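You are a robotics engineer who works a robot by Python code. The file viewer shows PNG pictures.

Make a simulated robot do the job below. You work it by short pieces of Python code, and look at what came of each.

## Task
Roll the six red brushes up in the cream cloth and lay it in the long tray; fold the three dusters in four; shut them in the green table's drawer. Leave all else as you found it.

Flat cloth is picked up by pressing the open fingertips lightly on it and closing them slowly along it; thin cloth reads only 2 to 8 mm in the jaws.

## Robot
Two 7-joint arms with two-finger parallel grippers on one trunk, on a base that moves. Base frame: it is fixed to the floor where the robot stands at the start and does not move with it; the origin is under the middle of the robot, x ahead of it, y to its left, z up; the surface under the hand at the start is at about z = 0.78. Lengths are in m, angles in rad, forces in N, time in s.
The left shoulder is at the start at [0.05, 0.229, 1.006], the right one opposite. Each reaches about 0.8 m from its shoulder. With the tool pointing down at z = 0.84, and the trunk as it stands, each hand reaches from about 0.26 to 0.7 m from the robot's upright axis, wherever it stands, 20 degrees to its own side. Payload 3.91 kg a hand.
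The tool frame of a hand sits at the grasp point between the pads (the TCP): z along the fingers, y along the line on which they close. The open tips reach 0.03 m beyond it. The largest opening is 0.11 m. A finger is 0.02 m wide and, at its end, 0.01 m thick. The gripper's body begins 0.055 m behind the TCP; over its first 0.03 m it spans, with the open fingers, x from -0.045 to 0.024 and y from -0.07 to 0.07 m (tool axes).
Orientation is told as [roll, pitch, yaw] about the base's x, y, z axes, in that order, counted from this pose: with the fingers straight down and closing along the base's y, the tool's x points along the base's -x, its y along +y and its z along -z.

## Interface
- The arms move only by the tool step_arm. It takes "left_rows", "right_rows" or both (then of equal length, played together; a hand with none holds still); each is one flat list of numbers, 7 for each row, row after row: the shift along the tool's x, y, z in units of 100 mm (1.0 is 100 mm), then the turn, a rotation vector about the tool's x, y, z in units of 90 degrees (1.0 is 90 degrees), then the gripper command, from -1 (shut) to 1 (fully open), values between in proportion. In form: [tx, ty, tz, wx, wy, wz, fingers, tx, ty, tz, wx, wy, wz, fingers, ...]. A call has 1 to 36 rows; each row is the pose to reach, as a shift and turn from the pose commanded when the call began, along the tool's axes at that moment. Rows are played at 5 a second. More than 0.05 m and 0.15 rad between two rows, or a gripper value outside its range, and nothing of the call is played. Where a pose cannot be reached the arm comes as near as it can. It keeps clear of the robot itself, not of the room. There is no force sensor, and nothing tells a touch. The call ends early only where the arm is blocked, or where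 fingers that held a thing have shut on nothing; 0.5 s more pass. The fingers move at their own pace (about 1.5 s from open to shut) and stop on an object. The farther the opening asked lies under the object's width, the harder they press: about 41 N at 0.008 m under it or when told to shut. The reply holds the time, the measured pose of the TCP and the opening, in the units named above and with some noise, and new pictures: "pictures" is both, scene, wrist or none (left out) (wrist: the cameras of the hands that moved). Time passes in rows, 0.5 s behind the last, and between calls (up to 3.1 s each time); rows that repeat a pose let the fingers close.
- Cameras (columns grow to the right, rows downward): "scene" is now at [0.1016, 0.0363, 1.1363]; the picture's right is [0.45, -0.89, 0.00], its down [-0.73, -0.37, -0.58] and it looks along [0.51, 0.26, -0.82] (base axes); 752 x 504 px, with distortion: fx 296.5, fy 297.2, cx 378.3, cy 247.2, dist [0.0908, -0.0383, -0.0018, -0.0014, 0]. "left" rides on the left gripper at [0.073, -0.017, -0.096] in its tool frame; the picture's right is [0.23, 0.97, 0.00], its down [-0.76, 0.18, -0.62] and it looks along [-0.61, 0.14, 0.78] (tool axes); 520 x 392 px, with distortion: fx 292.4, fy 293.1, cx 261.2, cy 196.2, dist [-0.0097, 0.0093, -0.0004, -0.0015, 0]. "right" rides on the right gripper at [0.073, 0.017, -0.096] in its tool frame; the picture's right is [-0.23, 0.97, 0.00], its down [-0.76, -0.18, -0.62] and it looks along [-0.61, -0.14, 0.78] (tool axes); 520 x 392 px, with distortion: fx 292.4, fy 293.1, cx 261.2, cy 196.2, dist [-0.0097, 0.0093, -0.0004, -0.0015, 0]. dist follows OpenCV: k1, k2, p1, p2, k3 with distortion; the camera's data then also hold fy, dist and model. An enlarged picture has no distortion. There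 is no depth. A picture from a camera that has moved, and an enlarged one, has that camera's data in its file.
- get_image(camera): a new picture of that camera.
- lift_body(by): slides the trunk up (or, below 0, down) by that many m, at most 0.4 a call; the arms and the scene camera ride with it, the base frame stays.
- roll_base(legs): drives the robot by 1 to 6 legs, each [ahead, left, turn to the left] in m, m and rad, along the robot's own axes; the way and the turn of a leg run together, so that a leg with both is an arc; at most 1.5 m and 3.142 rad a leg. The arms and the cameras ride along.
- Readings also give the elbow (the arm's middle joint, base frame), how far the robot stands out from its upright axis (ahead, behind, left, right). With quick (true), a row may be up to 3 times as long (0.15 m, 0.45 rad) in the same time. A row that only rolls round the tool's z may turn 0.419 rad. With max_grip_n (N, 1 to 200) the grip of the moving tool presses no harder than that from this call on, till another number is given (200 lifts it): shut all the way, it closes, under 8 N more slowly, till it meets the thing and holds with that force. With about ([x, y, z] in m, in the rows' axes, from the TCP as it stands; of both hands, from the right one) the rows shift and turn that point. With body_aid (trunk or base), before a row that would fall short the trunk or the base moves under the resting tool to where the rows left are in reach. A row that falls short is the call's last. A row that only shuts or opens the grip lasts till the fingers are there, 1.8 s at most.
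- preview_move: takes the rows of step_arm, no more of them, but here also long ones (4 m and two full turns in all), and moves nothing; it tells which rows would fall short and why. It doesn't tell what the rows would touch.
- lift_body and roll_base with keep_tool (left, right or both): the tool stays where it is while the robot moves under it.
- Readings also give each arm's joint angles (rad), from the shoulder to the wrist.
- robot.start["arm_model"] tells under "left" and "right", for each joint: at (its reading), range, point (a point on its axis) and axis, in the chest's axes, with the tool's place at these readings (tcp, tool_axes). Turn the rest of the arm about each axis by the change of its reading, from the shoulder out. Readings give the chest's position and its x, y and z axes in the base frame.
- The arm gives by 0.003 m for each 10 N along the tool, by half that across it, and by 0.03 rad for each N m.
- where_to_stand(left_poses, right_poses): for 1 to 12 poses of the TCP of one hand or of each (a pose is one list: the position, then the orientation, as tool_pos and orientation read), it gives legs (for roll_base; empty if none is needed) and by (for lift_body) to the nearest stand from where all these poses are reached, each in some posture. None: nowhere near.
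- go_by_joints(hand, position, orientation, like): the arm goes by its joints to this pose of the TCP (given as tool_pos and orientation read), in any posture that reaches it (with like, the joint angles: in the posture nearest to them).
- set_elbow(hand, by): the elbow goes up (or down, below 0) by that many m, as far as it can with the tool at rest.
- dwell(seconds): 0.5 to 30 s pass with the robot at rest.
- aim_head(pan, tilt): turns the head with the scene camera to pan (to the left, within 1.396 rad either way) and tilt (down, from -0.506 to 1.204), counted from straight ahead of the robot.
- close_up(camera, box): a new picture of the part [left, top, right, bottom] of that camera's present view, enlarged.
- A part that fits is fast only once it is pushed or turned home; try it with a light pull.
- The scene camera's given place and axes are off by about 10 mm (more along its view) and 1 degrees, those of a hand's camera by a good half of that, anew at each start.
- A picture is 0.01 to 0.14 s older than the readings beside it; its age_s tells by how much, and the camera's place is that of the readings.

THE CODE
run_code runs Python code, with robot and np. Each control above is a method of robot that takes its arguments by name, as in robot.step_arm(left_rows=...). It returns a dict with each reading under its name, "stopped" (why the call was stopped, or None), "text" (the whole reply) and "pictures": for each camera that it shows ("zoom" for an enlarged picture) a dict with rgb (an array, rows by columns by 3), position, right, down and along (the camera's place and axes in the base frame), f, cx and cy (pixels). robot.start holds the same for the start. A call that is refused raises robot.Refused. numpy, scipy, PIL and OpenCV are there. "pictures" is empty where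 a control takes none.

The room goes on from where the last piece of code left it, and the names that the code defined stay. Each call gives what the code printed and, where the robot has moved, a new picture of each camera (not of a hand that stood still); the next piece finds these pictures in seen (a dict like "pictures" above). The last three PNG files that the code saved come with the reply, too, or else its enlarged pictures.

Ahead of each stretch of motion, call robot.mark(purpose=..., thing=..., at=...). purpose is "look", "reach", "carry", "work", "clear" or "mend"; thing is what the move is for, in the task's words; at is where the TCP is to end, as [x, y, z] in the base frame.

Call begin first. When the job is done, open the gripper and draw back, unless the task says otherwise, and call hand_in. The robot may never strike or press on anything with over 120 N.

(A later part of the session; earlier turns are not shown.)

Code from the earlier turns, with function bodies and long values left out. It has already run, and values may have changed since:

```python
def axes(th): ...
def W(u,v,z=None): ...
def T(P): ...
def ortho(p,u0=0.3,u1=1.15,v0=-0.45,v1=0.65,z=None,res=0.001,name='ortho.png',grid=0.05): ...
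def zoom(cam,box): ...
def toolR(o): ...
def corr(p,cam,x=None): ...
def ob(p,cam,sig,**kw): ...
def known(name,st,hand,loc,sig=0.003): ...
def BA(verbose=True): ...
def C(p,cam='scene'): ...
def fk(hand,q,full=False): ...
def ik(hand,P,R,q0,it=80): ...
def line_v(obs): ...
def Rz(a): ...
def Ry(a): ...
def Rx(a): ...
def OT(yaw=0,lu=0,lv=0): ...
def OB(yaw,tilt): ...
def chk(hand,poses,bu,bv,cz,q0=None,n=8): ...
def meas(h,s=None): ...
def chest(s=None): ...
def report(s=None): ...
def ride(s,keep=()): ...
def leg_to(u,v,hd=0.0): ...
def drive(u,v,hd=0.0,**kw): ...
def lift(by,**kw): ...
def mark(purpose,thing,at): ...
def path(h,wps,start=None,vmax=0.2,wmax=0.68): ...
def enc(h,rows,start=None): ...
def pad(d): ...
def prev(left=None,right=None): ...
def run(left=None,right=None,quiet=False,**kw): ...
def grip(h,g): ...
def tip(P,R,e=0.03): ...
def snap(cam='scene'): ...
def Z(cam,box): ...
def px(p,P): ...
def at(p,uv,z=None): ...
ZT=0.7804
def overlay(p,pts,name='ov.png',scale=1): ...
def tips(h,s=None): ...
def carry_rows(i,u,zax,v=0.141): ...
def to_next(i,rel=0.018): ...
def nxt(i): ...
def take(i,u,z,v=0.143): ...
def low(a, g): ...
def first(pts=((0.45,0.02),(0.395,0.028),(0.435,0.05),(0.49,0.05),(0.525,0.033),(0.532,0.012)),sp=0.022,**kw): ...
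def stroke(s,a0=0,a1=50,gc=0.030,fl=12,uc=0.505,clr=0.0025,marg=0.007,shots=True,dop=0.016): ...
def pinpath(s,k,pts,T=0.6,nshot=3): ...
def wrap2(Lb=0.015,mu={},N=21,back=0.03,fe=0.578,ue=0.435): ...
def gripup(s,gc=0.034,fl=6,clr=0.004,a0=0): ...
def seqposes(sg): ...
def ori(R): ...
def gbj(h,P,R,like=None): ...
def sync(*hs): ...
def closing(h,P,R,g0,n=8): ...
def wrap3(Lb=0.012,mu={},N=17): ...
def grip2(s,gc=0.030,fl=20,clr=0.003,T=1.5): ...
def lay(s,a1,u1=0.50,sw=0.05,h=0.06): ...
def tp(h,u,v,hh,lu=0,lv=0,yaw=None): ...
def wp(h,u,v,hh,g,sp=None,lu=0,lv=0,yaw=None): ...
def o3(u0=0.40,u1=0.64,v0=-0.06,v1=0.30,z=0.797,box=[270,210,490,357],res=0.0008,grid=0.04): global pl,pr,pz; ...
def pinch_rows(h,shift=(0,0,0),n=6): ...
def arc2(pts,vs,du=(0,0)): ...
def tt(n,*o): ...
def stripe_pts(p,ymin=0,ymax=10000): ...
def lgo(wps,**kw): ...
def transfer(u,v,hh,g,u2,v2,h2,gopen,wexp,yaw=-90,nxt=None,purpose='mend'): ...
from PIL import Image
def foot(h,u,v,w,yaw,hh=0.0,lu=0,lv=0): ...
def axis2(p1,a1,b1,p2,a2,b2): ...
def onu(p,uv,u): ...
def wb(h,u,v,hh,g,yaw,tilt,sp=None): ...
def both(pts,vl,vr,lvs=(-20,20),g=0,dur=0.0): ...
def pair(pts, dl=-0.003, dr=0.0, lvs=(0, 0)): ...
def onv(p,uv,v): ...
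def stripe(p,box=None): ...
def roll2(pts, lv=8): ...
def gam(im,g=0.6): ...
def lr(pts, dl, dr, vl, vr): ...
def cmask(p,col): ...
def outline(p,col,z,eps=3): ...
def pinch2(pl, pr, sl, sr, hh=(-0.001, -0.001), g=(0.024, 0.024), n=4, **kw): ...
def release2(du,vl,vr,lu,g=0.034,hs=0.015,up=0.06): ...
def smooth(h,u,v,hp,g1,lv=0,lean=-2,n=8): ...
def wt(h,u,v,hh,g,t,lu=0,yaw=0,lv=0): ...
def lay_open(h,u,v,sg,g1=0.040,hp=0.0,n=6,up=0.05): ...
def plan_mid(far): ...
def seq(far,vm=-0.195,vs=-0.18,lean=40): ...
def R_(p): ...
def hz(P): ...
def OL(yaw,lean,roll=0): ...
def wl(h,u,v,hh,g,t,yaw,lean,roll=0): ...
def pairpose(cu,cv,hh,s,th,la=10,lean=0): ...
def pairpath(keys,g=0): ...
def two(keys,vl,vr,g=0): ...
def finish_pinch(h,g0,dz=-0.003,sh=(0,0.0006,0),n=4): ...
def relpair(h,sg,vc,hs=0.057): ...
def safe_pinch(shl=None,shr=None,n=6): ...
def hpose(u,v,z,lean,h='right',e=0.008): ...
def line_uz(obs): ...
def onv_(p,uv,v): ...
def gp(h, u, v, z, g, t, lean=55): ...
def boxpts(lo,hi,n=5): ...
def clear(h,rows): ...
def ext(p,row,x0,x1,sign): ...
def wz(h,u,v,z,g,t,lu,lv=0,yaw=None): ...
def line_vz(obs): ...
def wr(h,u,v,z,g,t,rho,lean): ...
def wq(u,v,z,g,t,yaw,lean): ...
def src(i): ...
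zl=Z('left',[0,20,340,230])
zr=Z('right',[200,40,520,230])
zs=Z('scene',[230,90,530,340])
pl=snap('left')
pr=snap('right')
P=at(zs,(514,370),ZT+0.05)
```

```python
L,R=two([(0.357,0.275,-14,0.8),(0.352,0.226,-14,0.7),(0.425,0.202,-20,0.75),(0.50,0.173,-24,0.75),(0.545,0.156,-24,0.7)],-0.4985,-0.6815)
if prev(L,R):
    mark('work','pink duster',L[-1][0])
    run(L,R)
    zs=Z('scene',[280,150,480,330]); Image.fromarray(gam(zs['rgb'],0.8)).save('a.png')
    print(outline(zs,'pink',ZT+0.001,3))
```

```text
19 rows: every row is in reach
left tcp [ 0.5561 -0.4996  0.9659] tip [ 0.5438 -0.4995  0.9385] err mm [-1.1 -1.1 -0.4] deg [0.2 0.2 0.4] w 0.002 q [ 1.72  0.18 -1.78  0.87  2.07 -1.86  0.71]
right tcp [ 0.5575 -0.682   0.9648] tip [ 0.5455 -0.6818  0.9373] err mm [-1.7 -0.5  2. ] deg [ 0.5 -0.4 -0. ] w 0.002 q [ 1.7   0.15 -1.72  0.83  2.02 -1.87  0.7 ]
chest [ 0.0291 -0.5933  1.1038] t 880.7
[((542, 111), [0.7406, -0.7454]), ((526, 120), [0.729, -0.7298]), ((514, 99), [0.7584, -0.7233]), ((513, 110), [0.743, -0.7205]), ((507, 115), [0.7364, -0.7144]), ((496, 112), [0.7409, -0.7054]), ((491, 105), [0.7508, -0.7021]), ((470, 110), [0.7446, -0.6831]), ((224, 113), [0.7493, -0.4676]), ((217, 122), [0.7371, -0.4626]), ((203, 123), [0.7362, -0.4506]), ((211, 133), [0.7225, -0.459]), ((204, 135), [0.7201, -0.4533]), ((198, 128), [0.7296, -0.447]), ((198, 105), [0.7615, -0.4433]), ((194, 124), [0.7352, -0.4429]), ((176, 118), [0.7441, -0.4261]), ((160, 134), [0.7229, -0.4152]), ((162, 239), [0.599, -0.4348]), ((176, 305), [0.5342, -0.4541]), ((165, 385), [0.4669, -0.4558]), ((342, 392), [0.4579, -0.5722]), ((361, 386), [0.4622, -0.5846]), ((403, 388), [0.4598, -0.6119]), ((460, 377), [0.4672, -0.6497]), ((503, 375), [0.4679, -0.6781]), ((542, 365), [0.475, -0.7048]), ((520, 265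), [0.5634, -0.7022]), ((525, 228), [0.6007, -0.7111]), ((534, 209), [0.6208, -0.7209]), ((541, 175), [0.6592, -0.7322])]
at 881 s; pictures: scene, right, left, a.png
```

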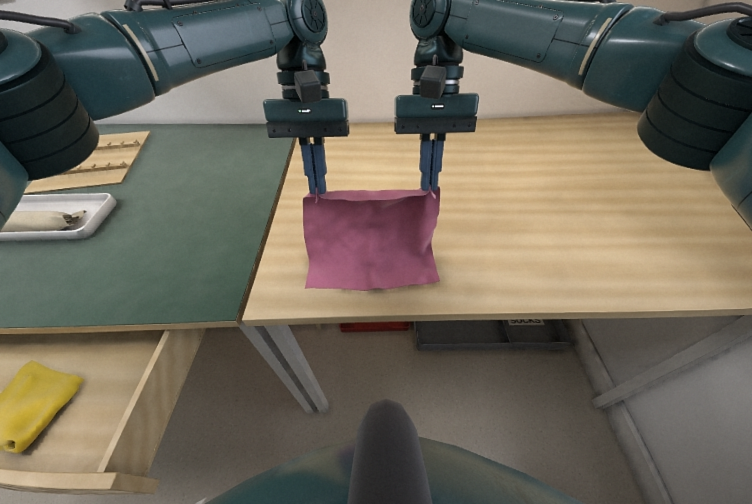

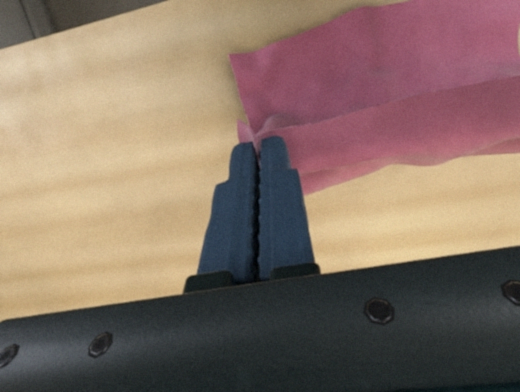

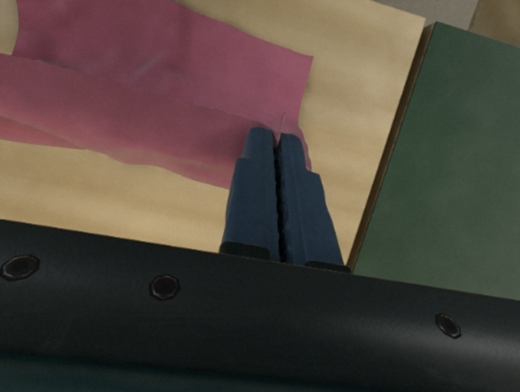

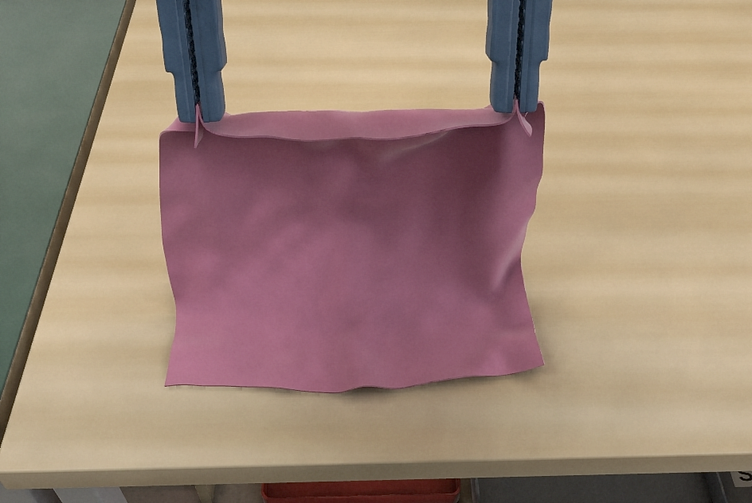

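```python
keys=[(0.566,0.122,-22,0.6),(0.543,0.090,-16,0.5),(0.517,0.056,-7,0.5),(0.493,0.015,2,0.7)]
L=path('left',[wt('left',u,-0.4985+0.009*min(1,(i+1)/3),hh,0,t,lu=lu) for i,(u,hh,lu,t) in enumerate(keys)])
R=path('right',[wt('right',u+0.005,-0.6815+0.010*min(1,(i+1)/3),hh-0.002,0,t,lu=lu) for i,(u,hh,lu,t) in enumerate(keys)])
if prev(L,R):
    mark('work','pink duster',L[-1][0])
    run(L,R)
    zs=Z('scene',[285,205,465,315]); Image.fromarray(gam(zs['rgb'],0.8)).save('a.png')
    ortho(zs,0.41,0.63,-0.75,-0.42,res=0.0004,name='c.png',grid=0.02)
```

```text
12 rows: every row is in reach
left tcp [ 0.4905 -0.4904  0.8275] tip [ 0.4913 -0.4903  0.7975] err mm [-1.5 -0.9 -0.4] deg [0.2 0.4 0.3] w 0.002 q [ 1.66  0.49 -1.96  1.7   1.58 -1.21  1.21]
right tcp [ 0.4963 -0.6714  0.8244] tip [ 0.4974 -0.6711  0.7944] err mm [-0.7  0.1  2. ] deg [ 0.5 -0.2 -0.3] w 0.002 q [ 1.62  0.41 -1.92  1.63  1.56 -1.22  1.22]
chest [ 0.0292 -0.5934  1.1037] t 883.9
at 884 s; pictures: scene, right, left, a.png, c.png
```

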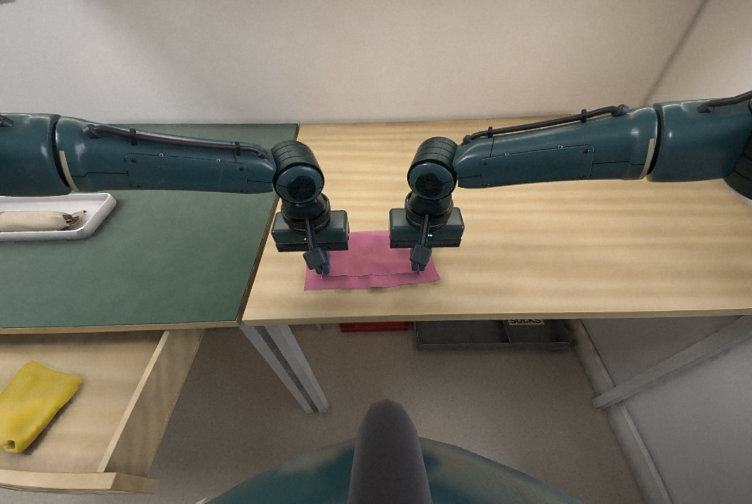

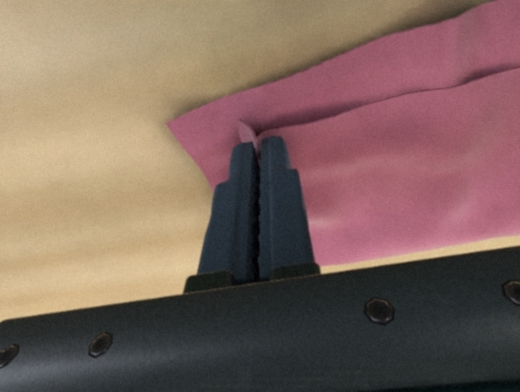

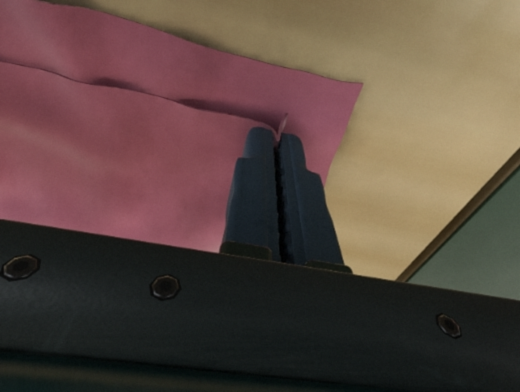

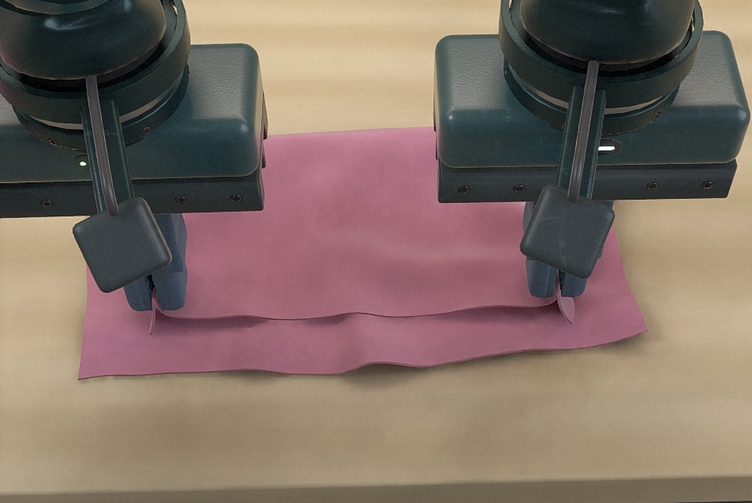

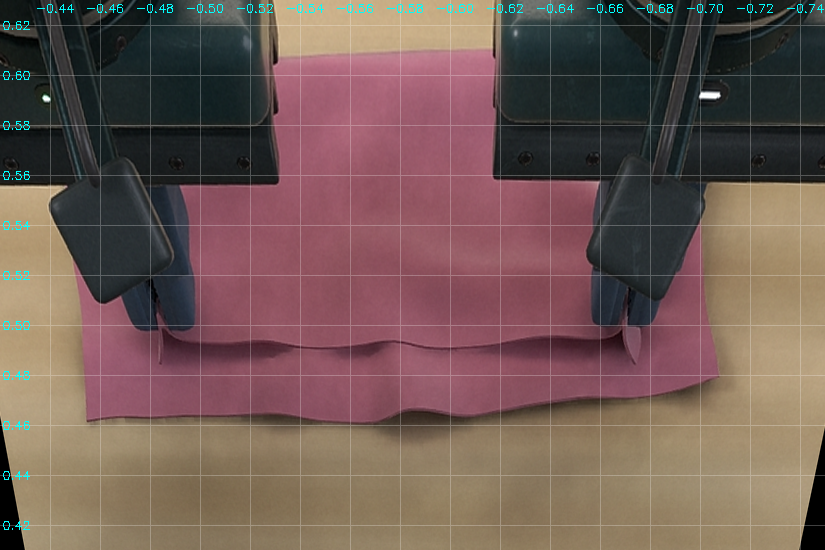

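```python
mark('work','pink duster',[0.483,-0.470,ZT+0.03])
L=lay_open('left',0.4835,-0.4895,+1); R=lay_open('right',0.488,-0.6715,-1,hp=-0.0015)
L+= [L[-1]]; R+=[R[-1]]
run(L,R,quiet=True)
L=path('left',[wt('left',0.4835,-0.4695,0.02,0.040,0.4),wt('left',0.52,-0.43,0.07,0.036,1.2,yaw=-42),wt('left',0.57,-0.44,0.07,0.036,1.5,yaw=-98,lu=-2)])
R=path('right',[wt('right',0.488,-0.6915,0.02,0.040,0.4),wt('right',0.46,-0.72,0.07,0.036,1.5,lu=10),wt('right',0.445,-0.72,0.07,0.036,1.2,lu=18)])
if prev(L,R):
    mark('reach','pink duster',L[-1][0])
    run(L,R)
    zs=Z('scene',[285,205,465,315]); Image.fromarray(gam(zs['rgb'],0.8)).save('a.png')
    ortho(zs,0.41,0.63,-0.75,-0.42,res=0.0004,name='c.png',grid=0.02)
    print(outline(zs,'pink',ZT+0.001,2))
```

```text
16 rows: every row is in reach
left tcp [ 0.5697 -0.4407  0.8832] tip [ 0.5687 -0.4407  0.8532] err mm [-1.4 -0.7  0.3] deg [-0.  -0.1  0.4] w 0.0374 q [ 1.68  0.5  -1.84  1.35  1.74 -1.4  -0.88]
right tcp [ 0.4341 -0.7194  0.8797] tip [ 0.4435 -0.7192  0.8512] err mm [-1.6  0.6  1.8] deg [ 0.5 -0.3 -0.2] w 0.0371 q [ 1.8   0.67 -1.98  2.18  1.23 -1.23  1.58]
chest [ 0.029  -0.5932  1.1033] t 890.3
[((659, 348), [0.4691, -0.7106]), ((652, 324), [0.4821, -0.7096]), ((643, 324), [0.4822, -0.7056]), ((636, 318), [0.4856, -0.7029]), ((632, 287), [0.503, -0.7037]), ((608, 285), [0.5045, -0.6928]), ((615, 267), [0.5148, -0.6975]), ((612, 224), [0.5408, -0.6996]), ((602, 222), [0.5422, -0.695]), ((604, 214), [0.5472, -0.6966]), ((610, 214), [0.5471, -0.6995]), ((607, 180), [0.5691, -0.701]), ((598, 178), [0.5705, -0.6967]), ((600, 169), [0.5765, -0.6985]), ((606, 169), [0.5764, -0.7015]), ((606, 160), [0.5825, -0.7023]), ((602, 153), [0.5873, -0.7009]), ((603, 135), [0.5998, -0.7031]), ((426, 135), [0.603, -0.6128]), ((333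, 140), [0.6012, -0.5651]), ((276, 147), [0.5973, -0.5361]), ((198, 145), [0.6001, -0.4962]), ((141, 153), [0.5955, -0.4675]), ((91, 155), [0.5951, -0.4422]), ((93, 175), [0.5813, -0.4451]), ((84, 224), [0.5493, -0.4451]), ((73, 386), [0.4572, -0.4533]), ((160, 378), [0.4602, -0.4909]), ((232, 377), [0.4597, -0.5224]), ((312, 383), [0.4556, -0.5575]), ((424, 378), [0.4567, -0.6063]), ((495, 365), [0.4625, -0.6376]), ((654, 352), [0.4671, -0.7081])]
at 890 s; pictures: scene, right, left, a.png, c.png
```

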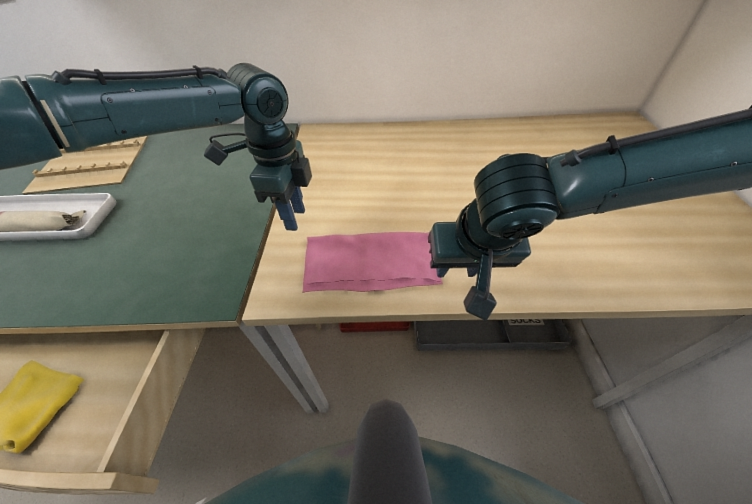

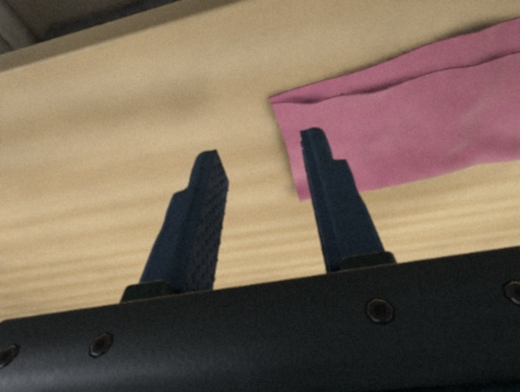

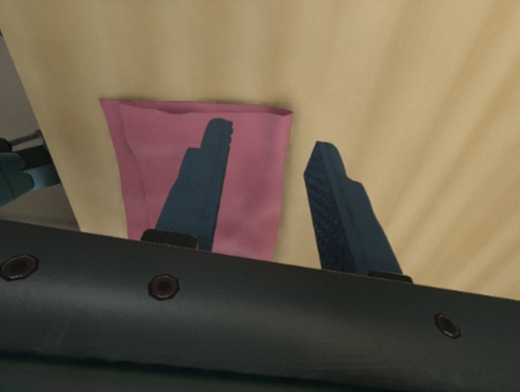

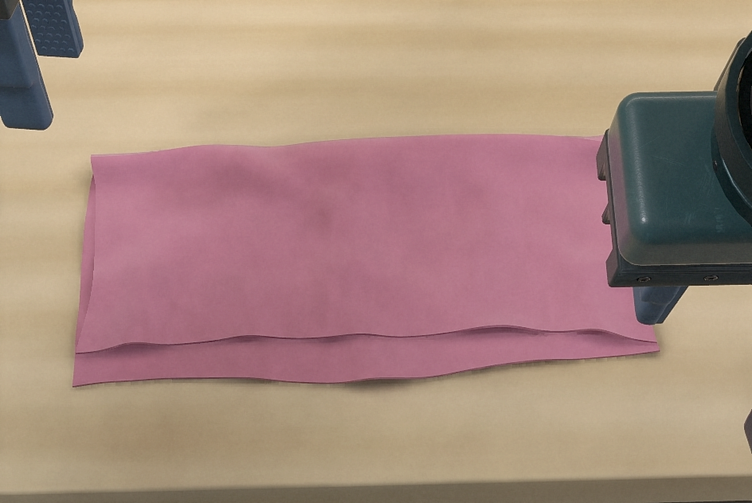

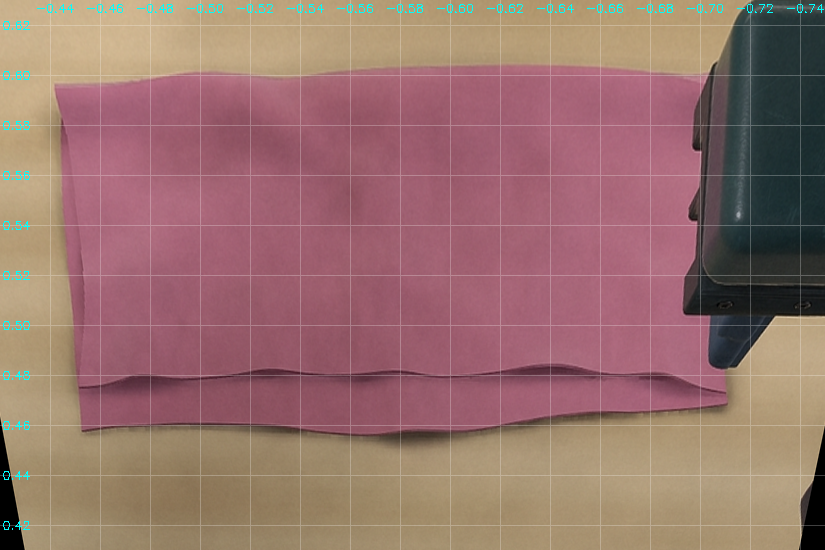

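```python
pl=snap('left'); pr=snap('right')
zr=Z('right',[240,40,460,215]); Image.fromarray(gam(zr['rgb'],0.7)).save('b.png')
print('right cam',outline(pr,'pink',ZT+0.002,2))
print('left cam',outline(pl,'pink',ZT+0.002,2))
for uv in [(330,336),(365,334),(400,337),(365,381),(365,137)]: print(uv,at(zs,uv,ZT+0.003).round(4))
```

```text
right cam [((519, 18), [0.4518, -0.564]), ((437, 40), [0.4525, -0.6073]), ((361, 70), [0.4604, -0.6508]), ((270, 97), [0.4642, -0.7107]), ((289, 154), [0.5248, -0.7068]), ((299, 199), [0.5974, -0.707]), ((311, 198), [0.5997, -0.6946]), ((300, 132), [0.5024, -0.6948]), ((312, 127), [0.4999, -0.6853]), ((319, 128), [0.5025, -0.6801]), ((324, 133), [0.509, -0.6766]), ((332, 158), [0.5415, -0.6713]), ((346, 161), [0.5495, -0.6591]), ((357, 191), [0.6026, -0.6472]), ((430, 177), [0.6017, -0.5759]), ((479, 162), [0.5913, -0.5344]), ((519, 158), [0.5973, -0.4974])]
left cam [((100, 99), [0.4538, -0.4609]), ((118, 160), [0.4562, -0.5095]), ((129, 239), [0.4484, -0.6011]), ((140, 240), [0.4591, -0.601]), ((146, 229), [0.4674, -0.5846]), ((155, 227), [0.4763, -0.5807]), ((168, 193), [0.4927, -0.5378]), ((177, 178), [0.5016, -0.5211]), ((186, 150), [0.5106, -0.4938]), ((189, 147), [0.513, -0.491]), ((198, 148), [0.5198, -0.491]), ((209, 121), [0.5284, -0.4682]), ((213, 118), [0.5312, -0.4656]), ((222, 118), [0.5375, -0.4649]), ((232, 123), [0.5447, -0.4678]), ((232, 132), [0.545, -0.4748]), ((211, 252), [0.5289, -0.6089]), ((270, 260), [0.5893, -0.6126]), ((279, 222), [0.591, -0.5586]), ((282, 166), [0.5851, -0.499]), ((291, 111), [0.5848, -0.4542]), ((261, 105), [0.5639, -0.4524])]
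(330, 336) [ 0.4787 -0.5652  0.7834]
(365, 334) [ 0.4793 -0.5808  0.7834]
(400, 337) [ 0.4772 -0.5963  0.7834]
(365, 381) [ 0.4547 -0.5806  0.7834]
(365, 137) [ 0.6008 -0.5816  0.7834]
at 890 s; pictures: b.png
```

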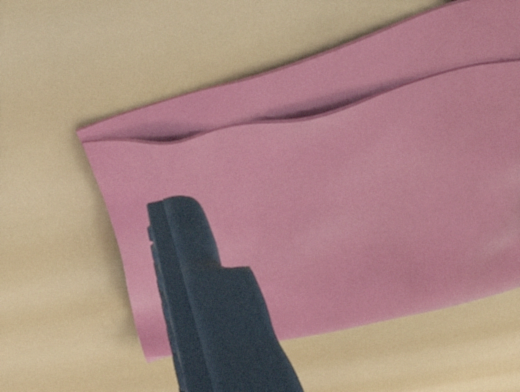

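```python
L=path('left',[wt('left',0.606,-0.515,0.045,0.036,1.4,yaw=-148,lu=-3),wt('left',0.590,-0.5755,0.016,0.036,0.9,yaw=-177,lu=-3),wt('left',0.590,-0.5755,-0.002,0.036,0.8,yaw=-177,lu=-3)])
R=path('right',[wl('right',0.458,-0.65,0.05,0.036,1.2,1,21),wl('right',0.479,-0.582,0.016,0.036,1.1,1,22),wl('right',0.479,-0.582,-0.0015,0.036,0.8,1,22)])
if prev(L,R):
    mark('reach','pink duster',L[-1][0])
    run(L,R)
    Image.fromarray(np.hstack([gam(Z('left',[150,40,410,240])['rgb']),gam(Z('right',[130,40,390,240])['rgb'])])).save('b.png')
```

```text
16 rows: every row is in reach
left tcp [ 0.591  -0.5761  0.8131] tip [ 0.5895 -0.5761  0.7831] err mm [-0.5 -0.6  2.2] deg [ 0.  -0.   0.1] w 0.036 q [ 1.48  0.04 -1.81  0.86  1.7  -1.37 -2.26]
right tcp [ 0.4679 -0.5806  0.8117] tip [ 0.4795 -0.5804  0.784 ] err mm [0.1 1.6 6. ] deg [ 0.4 -0.7 -0.5] w 0.036 q [ 1.6   0.17 -1.97  1.78  1.09 -1.21  1.76]
chest [ 0.0283 -0.5934  1.1032] t 894.1
at 894 s; pictures: scene, right, left, b.png
```

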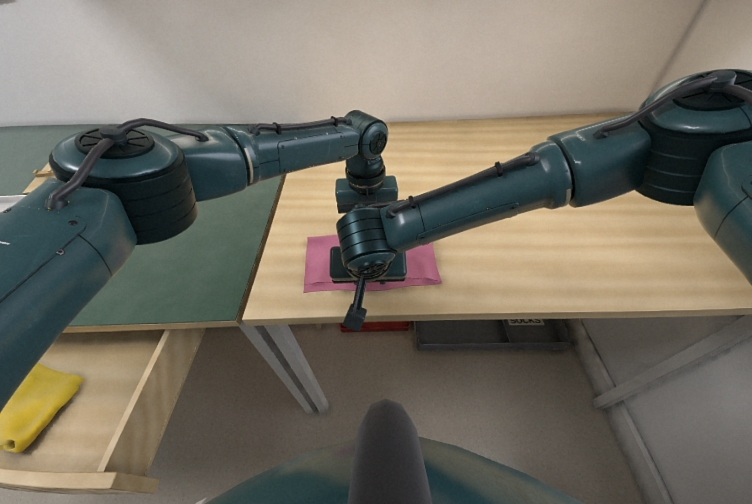

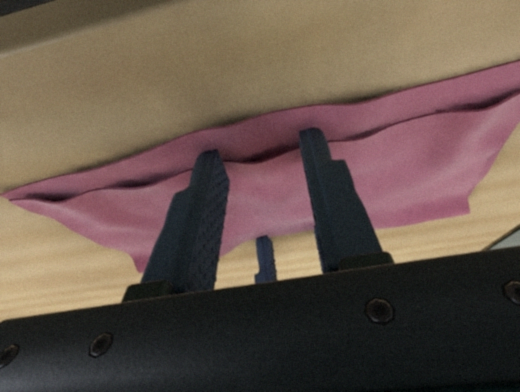

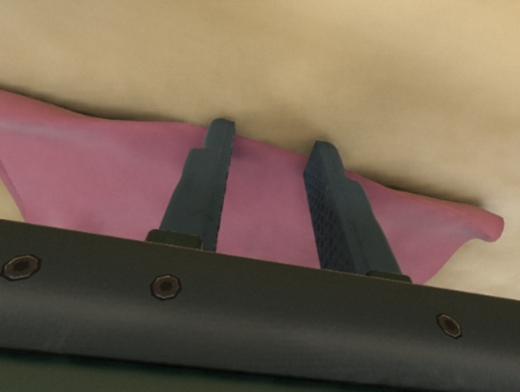

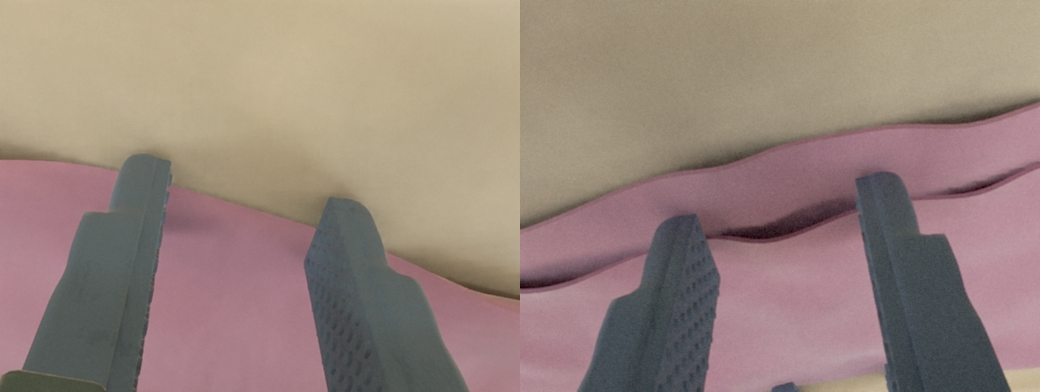

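```python
w=safe_pinch((-0.001,0.0,-0.0003),(-0.0005,0.0,0.0005))
if min(w)>0.001:
    L=path('left',[wt('left',0.590,-0.5758,0.03,0,0.8,yaw=-177,lu=-5)])
    R=path('right',[wl('right',0.479,-0.5815,0.031,0,0.8,2,17)])
    mark('work','pink duster',L[-1][0])
    run(L,R)
Image.fromarray(np.hstack([gam(Z('left',[130,40,430,280])['rgb']),gam(Z('right',[110,40,410,280])['rgb'])])).save('b.png')
```

```text
w (0.0017, 0.002)
left tcp [ 0.5914 -0.5764  0.8425] tip [ 0.5888 -0.5763  0.8126] err mm [-1.2 -0.6 -0.3] deg [ 0.3 -0.1 -0.1] w 0.0017 q [ 1.52  0.04 -1.77  0.85  1.73 -1.45 -2.28]
right tcp [ 0.4699 -0.5808  0.8408] tip [ 0.4787 -0.5802  0.8121] err mm [-0.3  1.   1.7] deg [ 0.7 -0.1 -0.5] w 0.002 q [ 1.63  0.2  -1.89  1.76  1.26 -1.24  1.61]
chest [ 0.0292 -0.5933  1.1032] t 899.0
at 899 s; pictures: scene, right, left, b.png
```

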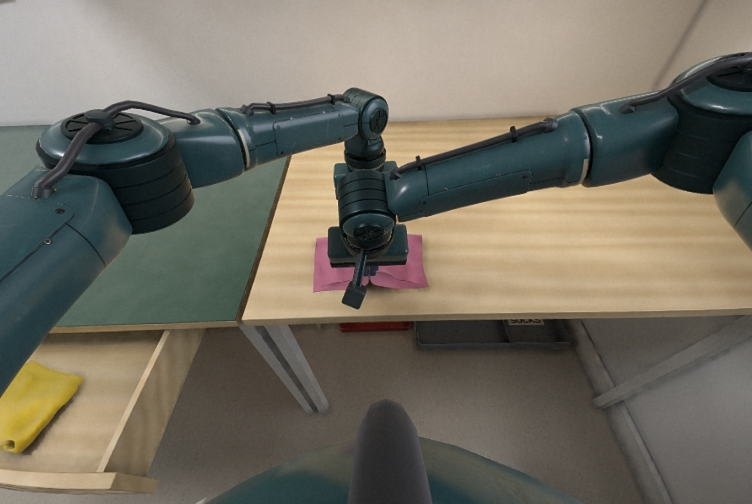

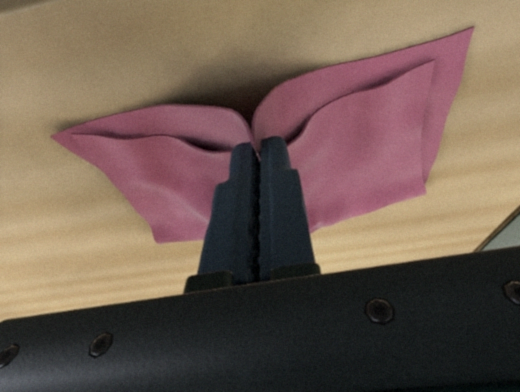

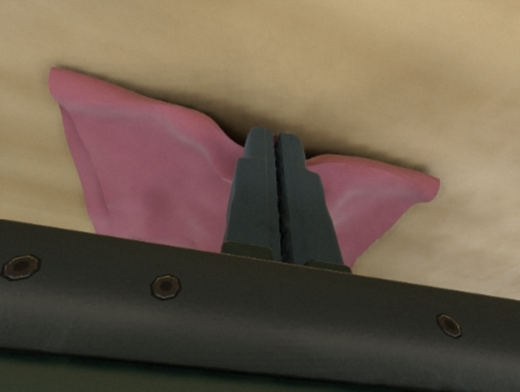

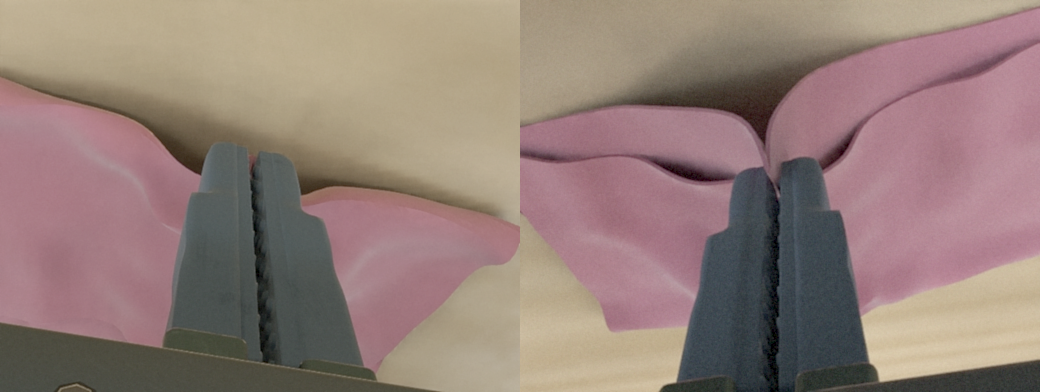

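```python
L,R=pairpath([(0.534,-0.578,0.085,0.111,3,11,0,0.9),(0.532,-0.570,0.137,0.112,12,9,0,0.8),(0.528,-0.545,0.147,0.112,50,9,6,1.1),(0.532,-0.515,0.144,0.112,88,9,24,1.2),(0.55,-0.50,0.129,0.112,90,9,46,0.8)])
L2,R2=pairpath([(0.55,-0.50,0.129,0.112,90,9,46,4.0),(0.497,-0.52,0.102,0.112,90,9,46,0.45),(0.462,-0.52,0.084,0.112,90,9,46,0.45),(0.43,-0.52,0.053,0.112,90,9,45,0.5),(0.397,-0.52,0.012,0.112,90,9,44,0.8)])
if prev(L+L2[-11:],R+R2[-11:]):
    mark('work','pink duster',L[-1][0])
    run(L,R)
    zs=Z('scene',[250,150,430,310]); Image.fromarray(gam(zs['rgb'],0.7)).save('a.png')
    pl=snap('left'); pr=snap('right')
```

```text
35 rows: every row is in reach
left tcp [ 0.5272 -0.4401  0.9335] tip [ 0.5485 -0.4448  0.9129] err mm [-1.5 -0.8  1. ] deg [-0.2  0.1  0.1] w 0.0017 q [ 1.71  0.9  -1.88  2.18  0.71 -1.06 -0.05]
right tcp [ 0.5283 -0.5608  0.9321] tip [ 0.5496 -0.5561  0.9116] err mm [-0.4 -0.1  3.1] deg [ 0.5 -0.  -0.4] w 0.002 q [ 1.78  0.22 -1.92  1.87  0.81 -1.2   0.29]
chest [ 0.0295 -0.5934  1.1048] t 904.3
at 905 s; pictures: scene, right, left, a.png
```

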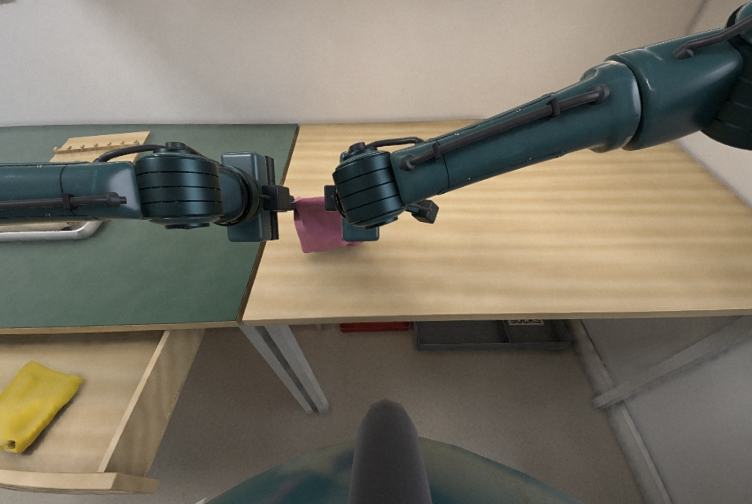

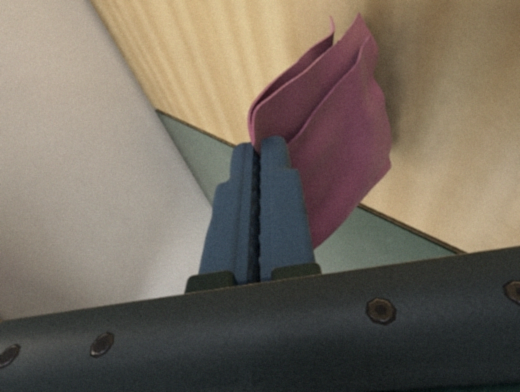

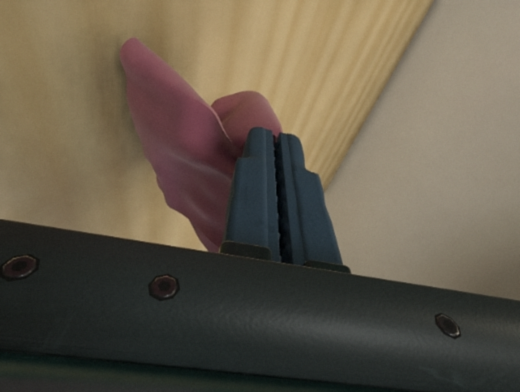

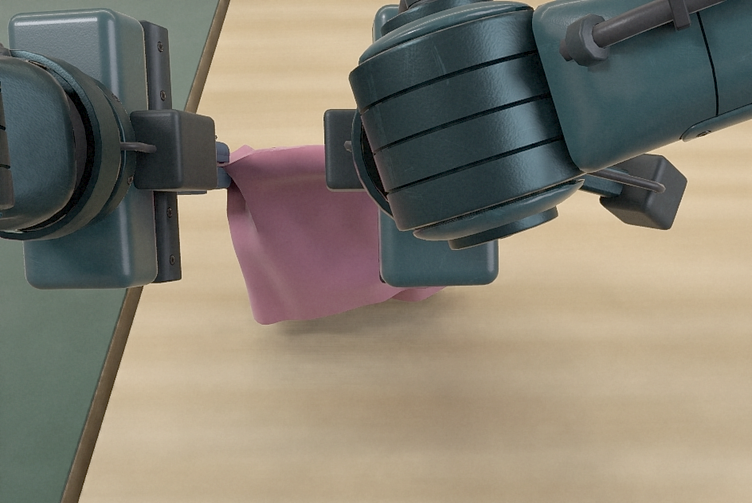

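```python
zs=Z('scene',[250,150,430,310]); pl=snap('left'); pr=snap('right')
zl=Z('left',[80,10,340,270]); zr=Z('right',[200,0,460,260])
Image.fromarray(gam(zs['rgb'],0.7)).save('a.png'); Image.fromarray(np.hstack([gam(zl['rgb']),gam(zr['rgb'])])).save('b.png')
Image.fromarray(np.hstack([gam(pl['rgb']),gam(pr['rgb'])])).save('c.png')
print(zl['rgb'].shape)
tt('near half, left low corner',(zs,(262,323)),(pl,(130,40)),(pr,(391,166)))
```

```text
(392, 520, 3)
near half, left low corner [ 0.541  -0.4504] h 0.0108 res 4.6
at 905 s; pictures: a.png, b.png, c.png
```

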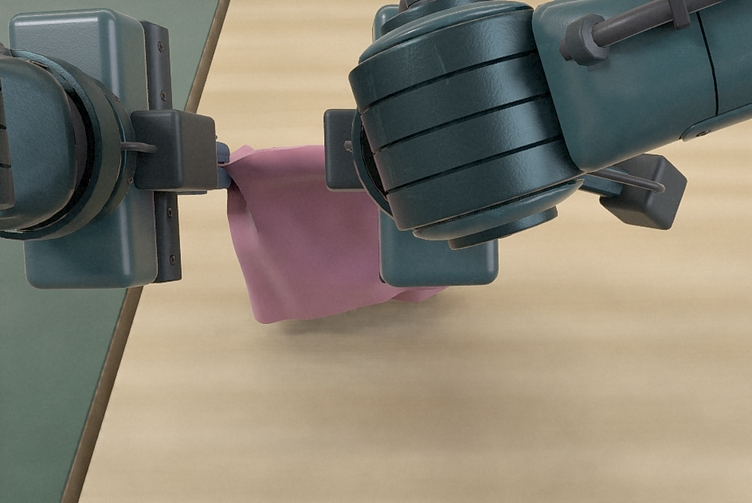

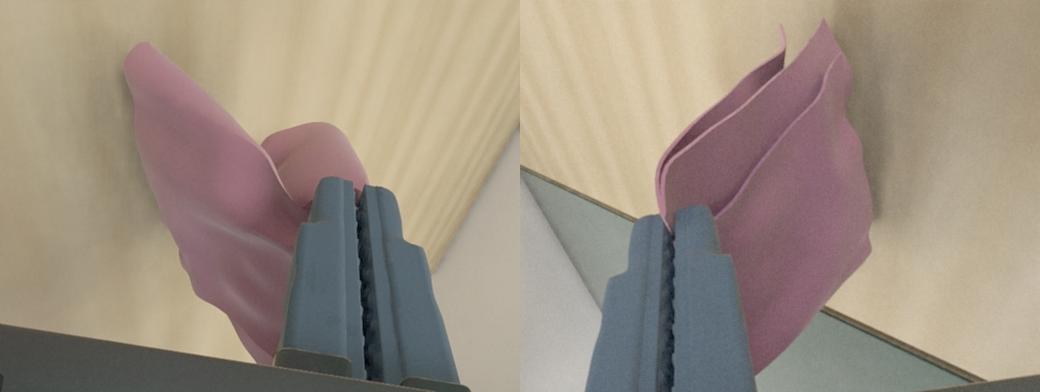

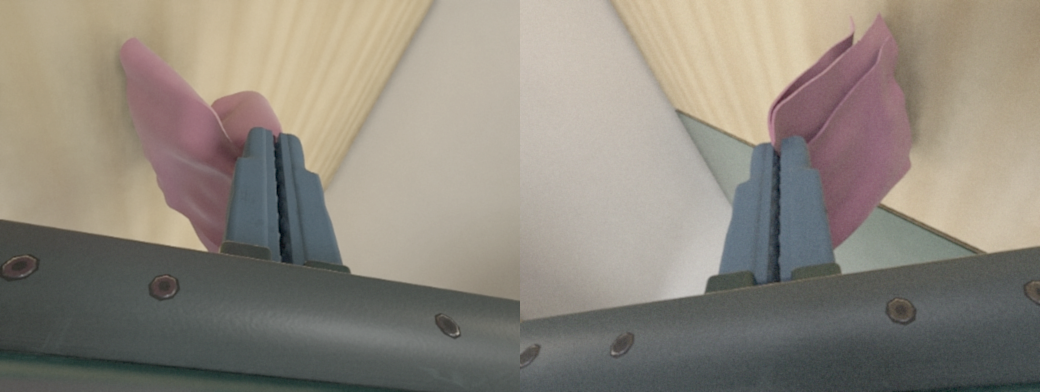

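```python
for hh in (0.005,0.02):
    print(hh,{n:at(pr,uv,ZT+hh)[:2].round(3).tolist() for n,uv in dict(far=(333,17),near_b=(360,14),near_t=(368,40),nl=(391,166)).items()})
def onu(p,uv,u):
    A=at(p,uv,0.8);B=at(p,uv,0.9); return A+(B-A)*(u-A[0])/(B[0]-A[0])
for u in (0.56,0.57,0.58):
    print(u,[onu(pl,uv,u).round(3).tolist() for uv in [(212,104),(240,92),(262,95),(277,125)]])
for u in (0.54,0.55,0.56):
    print(u,[onu(pl,uv,u).round(3).tolist() for uv in [(130,40),(180,78),(212,108)]])
print(outline(zs,'pink',ZT+0.01,2))
```

```text
0.005 {'far': [0.592, -0.568], 'near_b': [0.571, -0.571], 'near_t': [0.564, -0.555], 'nl': [0.54, -0.45]}
0.02 {'far': [0.581, -0.574], 'near_b': [0.561, -0.577], 'near_t': [0.556, -0.562], 'nl': [0.533, -0.465]}
0.56 [[0.56, -0.463, 0.856], [0.56, -0.443, 0.877], [0.56, -0.436, 0.892], [0.56, -0.445, 0.906]]
0.57 [[0.57, -0.472, 0.845], [0.57, -0.451, 0.868], [0.57, -0.443, 0.884], [0.57, -0.452, 0.899]]
0.58 [[0.58, -0.482, 0.833], [0.58, -0.458, 0.858], [0.58, -0.45, 0.876], [0.58, -0.46, 0.893]]
0.54 [[0.54, -0.449, 0.799], [0.54, -0.445, 0.852], [0.54, -0.446, 0.88]]
0.55 [[0.55, -0.459, 0.778], [0.55, -0.455, 0.837], [0.55, -0.456, 0.868]]
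0.56 [[0.56, -0.469, 0.757], [0.56, -0.464, 0.822], [0.56, -0.465, 0.857]]
[((229, 153), [0.7105, -0.3979]), ((229, 163), [0.6991, -0.3998]), ((236, 160), [0.7023, -0.4045]), ((239, 164), [0.6977, -0.4074]), ((246, 164), [0.6975, -0.4126]), ((248, 168), [0.6929, -0.4148]), ((255, 167), [0.6938, -0.4198]), ((261, 171), [0.6892, -0.4248]), ((243, 182), [0.6776, -0.4135]), ((246, 186), [0.6732, -0.4163]), ((246, 210), [0.648, -0.4202]), ((236, 210), [0.6483, -0.4131]), ((231, 201), [0.6578, -0.4081]), ((228, 206), [0.6526, -0.4068]), ((233, 243), [0.6156, -0.4163]), ((257, 320), [0.5464, -0.4427]), ((266, 323), [0.5437, -0.4488]), ((285, 318), [0.5475, -0.4603]), ((314, 318), [0.5468, -0.4787]), ((379, 303), [0.558, -0.5191]), ((390, 298), [0.5621, -0.526]), ((418, 301), [0.5589, -0.5441]), ((444, 288), [0.5695, -0.5605]), ((394, 287), [0.5715, -0.528]), ((380, 281), [0.5771, -0.5186]), ((379, 208), [0.6466, -0.5137]), ((366, 191), [0.6646, -0.5033]), ((333, 192), [0.6644, -0.4798]), ((326, 187), [0.6699, -0.4743]), ((324, 145), [0.717, -0.4681]), ((258, 150), [0.7131, -0.4192]), ((244, 145), [0.7194, -0.4077])]
at 905 s; pictures: none, as the robot has not moved
```

```python
vc=-0.518
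L,R=pairpath([(0.53,-0.510,0.113,0.112,90,9,46,0.5),(0.497,-0.516,0.102,0.112,90,9,46,0.45),(0.462,vc,0.084,0.112,90,9,46,0.45),(0.43,vc,0.053,0.112,90,9,45,0.5),(0.398,vc,0.011,0.112,90,9,44,0.8)])
if prev(L,R):
    mark('carry','pink duster',L[-1][0])
    run(L,R)
    zs=Z('scene',[260,230,420,350]); Image.fromarray(gam(zs['rgb'],0.7)).save('a.png')
    pl=snap('left'); pr=snap('right')
```

```text
14 rows: every row is in reach
left tcp [ 0.3758 -0.4586  0.8158] tip [ 0.3963 -0.4632  0.7944] err mm [-1.6 -1.3  0.6] deg [-0.1  0.3  0.2] w 0.0017 q [ 1.33  0.84 -2.1   2.49  0.1  -1.38  0.35]
right tcp [ 0.3765 -0.5777  0.8139] tip [ 0.3973 -0.5729  0.7928] err mm [-0.9  1.   2.2] deg [ 0.6 -0.4 -0.5] w 0.002 q [ 1.52  0.1  -2.14  2.19  0.45 -1.53  0.74]
chest [ 0.0295 -0.5934  1.1043] t 908.7
at 909 s; pictures: scene, right, left, a.png
```

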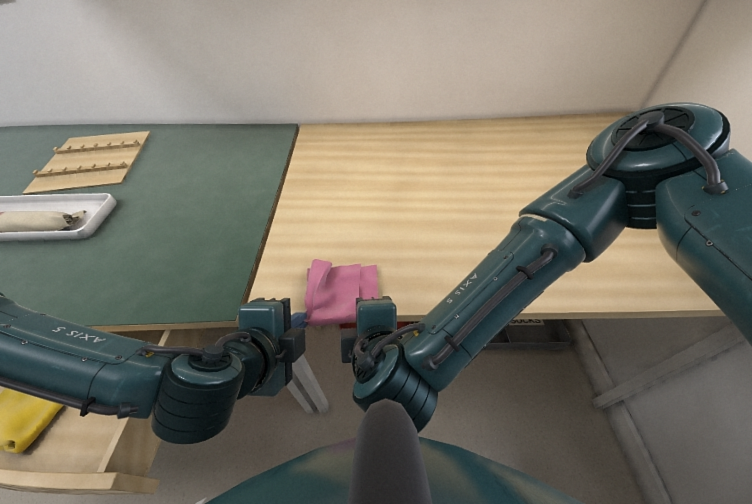

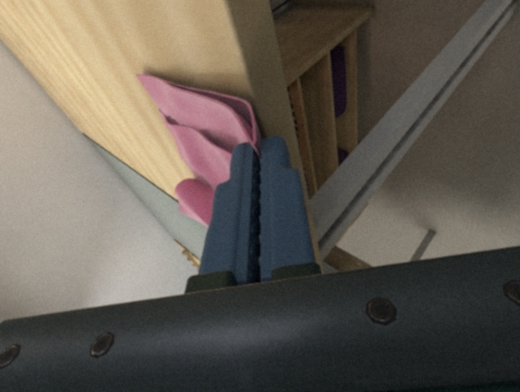

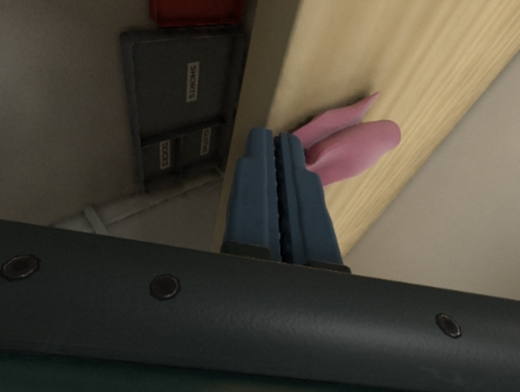

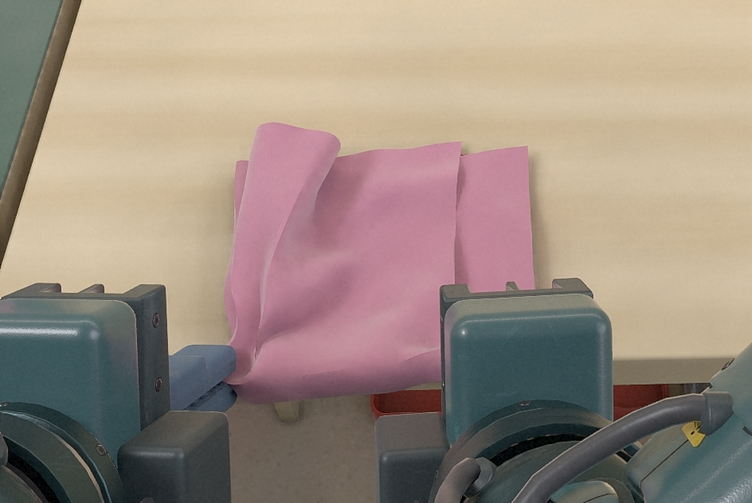

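```python
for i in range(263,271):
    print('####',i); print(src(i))
ortho(zs,0.36,0.56,-0.64,-0.40,z=ZT+0.005,res=0.0003,name='c.png',grid=0.02)
Image.fromarray(gam(Z('scene',[295,250,355,310])['rgb'],0.8)).save('a.png')
Image.fromarray(np.hstack([gam(Z('left',[260,60,440,220])['rgb']),gam(Z('right',[110,50,290,240])['rgb'])])).save('b.png')
```

```text
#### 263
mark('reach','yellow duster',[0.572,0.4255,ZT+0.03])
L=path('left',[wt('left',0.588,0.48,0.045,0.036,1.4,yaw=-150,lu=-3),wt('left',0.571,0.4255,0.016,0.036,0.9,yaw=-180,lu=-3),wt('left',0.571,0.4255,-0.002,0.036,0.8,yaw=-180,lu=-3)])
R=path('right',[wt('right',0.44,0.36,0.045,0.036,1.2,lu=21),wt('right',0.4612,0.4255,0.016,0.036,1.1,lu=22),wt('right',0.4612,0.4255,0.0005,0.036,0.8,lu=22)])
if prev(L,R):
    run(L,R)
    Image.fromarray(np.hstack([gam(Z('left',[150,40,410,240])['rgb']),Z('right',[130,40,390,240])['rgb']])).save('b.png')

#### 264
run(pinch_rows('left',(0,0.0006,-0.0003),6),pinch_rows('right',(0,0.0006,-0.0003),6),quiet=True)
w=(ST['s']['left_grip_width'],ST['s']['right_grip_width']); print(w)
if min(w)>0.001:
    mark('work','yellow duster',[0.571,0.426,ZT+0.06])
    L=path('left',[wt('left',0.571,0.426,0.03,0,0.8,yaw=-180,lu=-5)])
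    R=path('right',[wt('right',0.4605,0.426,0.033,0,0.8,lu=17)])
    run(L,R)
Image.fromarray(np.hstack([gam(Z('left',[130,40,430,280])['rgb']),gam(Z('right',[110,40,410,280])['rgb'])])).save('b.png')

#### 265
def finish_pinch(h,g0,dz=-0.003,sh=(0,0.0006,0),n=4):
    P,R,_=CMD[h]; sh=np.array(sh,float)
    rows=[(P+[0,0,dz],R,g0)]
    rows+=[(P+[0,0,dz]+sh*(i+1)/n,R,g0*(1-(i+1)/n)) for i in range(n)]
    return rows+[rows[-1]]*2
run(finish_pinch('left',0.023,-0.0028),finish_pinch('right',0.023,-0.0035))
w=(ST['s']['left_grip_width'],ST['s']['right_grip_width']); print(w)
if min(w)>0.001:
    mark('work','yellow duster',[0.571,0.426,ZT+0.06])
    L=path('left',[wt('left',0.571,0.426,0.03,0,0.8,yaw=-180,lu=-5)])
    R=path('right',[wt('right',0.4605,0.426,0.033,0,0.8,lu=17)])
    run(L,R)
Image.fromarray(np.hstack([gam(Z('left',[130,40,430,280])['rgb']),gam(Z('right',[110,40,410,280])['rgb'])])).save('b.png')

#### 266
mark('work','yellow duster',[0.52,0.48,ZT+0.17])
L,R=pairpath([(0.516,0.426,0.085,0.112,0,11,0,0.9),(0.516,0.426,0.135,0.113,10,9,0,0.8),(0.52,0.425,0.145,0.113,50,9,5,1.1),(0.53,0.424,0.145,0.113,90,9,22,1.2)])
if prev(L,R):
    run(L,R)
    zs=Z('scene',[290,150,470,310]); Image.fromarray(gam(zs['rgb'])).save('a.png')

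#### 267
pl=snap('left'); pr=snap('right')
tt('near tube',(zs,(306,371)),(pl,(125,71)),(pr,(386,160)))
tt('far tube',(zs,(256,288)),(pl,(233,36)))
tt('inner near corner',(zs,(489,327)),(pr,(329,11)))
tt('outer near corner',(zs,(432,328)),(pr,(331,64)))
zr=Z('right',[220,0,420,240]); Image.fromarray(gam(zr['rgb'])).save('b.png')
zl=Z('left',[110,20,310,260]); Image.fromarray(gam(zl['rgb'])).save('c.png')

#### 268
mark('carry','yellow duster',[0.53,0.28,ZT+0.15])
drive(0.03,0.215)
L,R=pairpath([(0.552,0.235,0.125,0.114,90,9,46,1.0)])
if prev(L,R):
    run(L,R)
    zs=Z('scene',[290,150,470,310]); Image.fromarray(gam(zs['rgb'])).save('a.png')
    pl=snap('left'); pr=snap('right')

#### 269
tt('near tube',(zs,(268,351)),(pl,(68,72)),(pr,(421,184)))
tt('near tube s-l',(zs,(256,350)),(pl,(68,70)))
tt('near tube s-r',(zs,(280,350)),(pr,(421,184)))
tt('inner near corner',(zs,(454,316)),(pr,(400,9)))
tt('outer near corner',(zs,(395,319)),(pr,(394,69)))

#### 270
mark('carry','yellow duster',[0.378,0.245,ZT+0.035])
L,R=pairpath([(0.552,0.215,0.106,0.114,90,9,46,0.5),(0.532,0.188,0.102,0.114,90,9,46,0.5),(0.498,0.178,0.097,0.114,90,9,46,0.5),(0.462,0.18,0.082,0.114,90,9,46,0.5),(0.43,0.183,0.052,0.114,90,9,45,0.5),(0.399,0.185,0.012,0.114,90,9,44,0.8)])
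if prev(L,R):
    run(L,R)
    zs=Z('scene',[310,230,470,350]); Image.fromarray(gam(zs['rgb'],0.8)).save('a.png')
at 909 s; pictures: c.png, a.png, b.png
```

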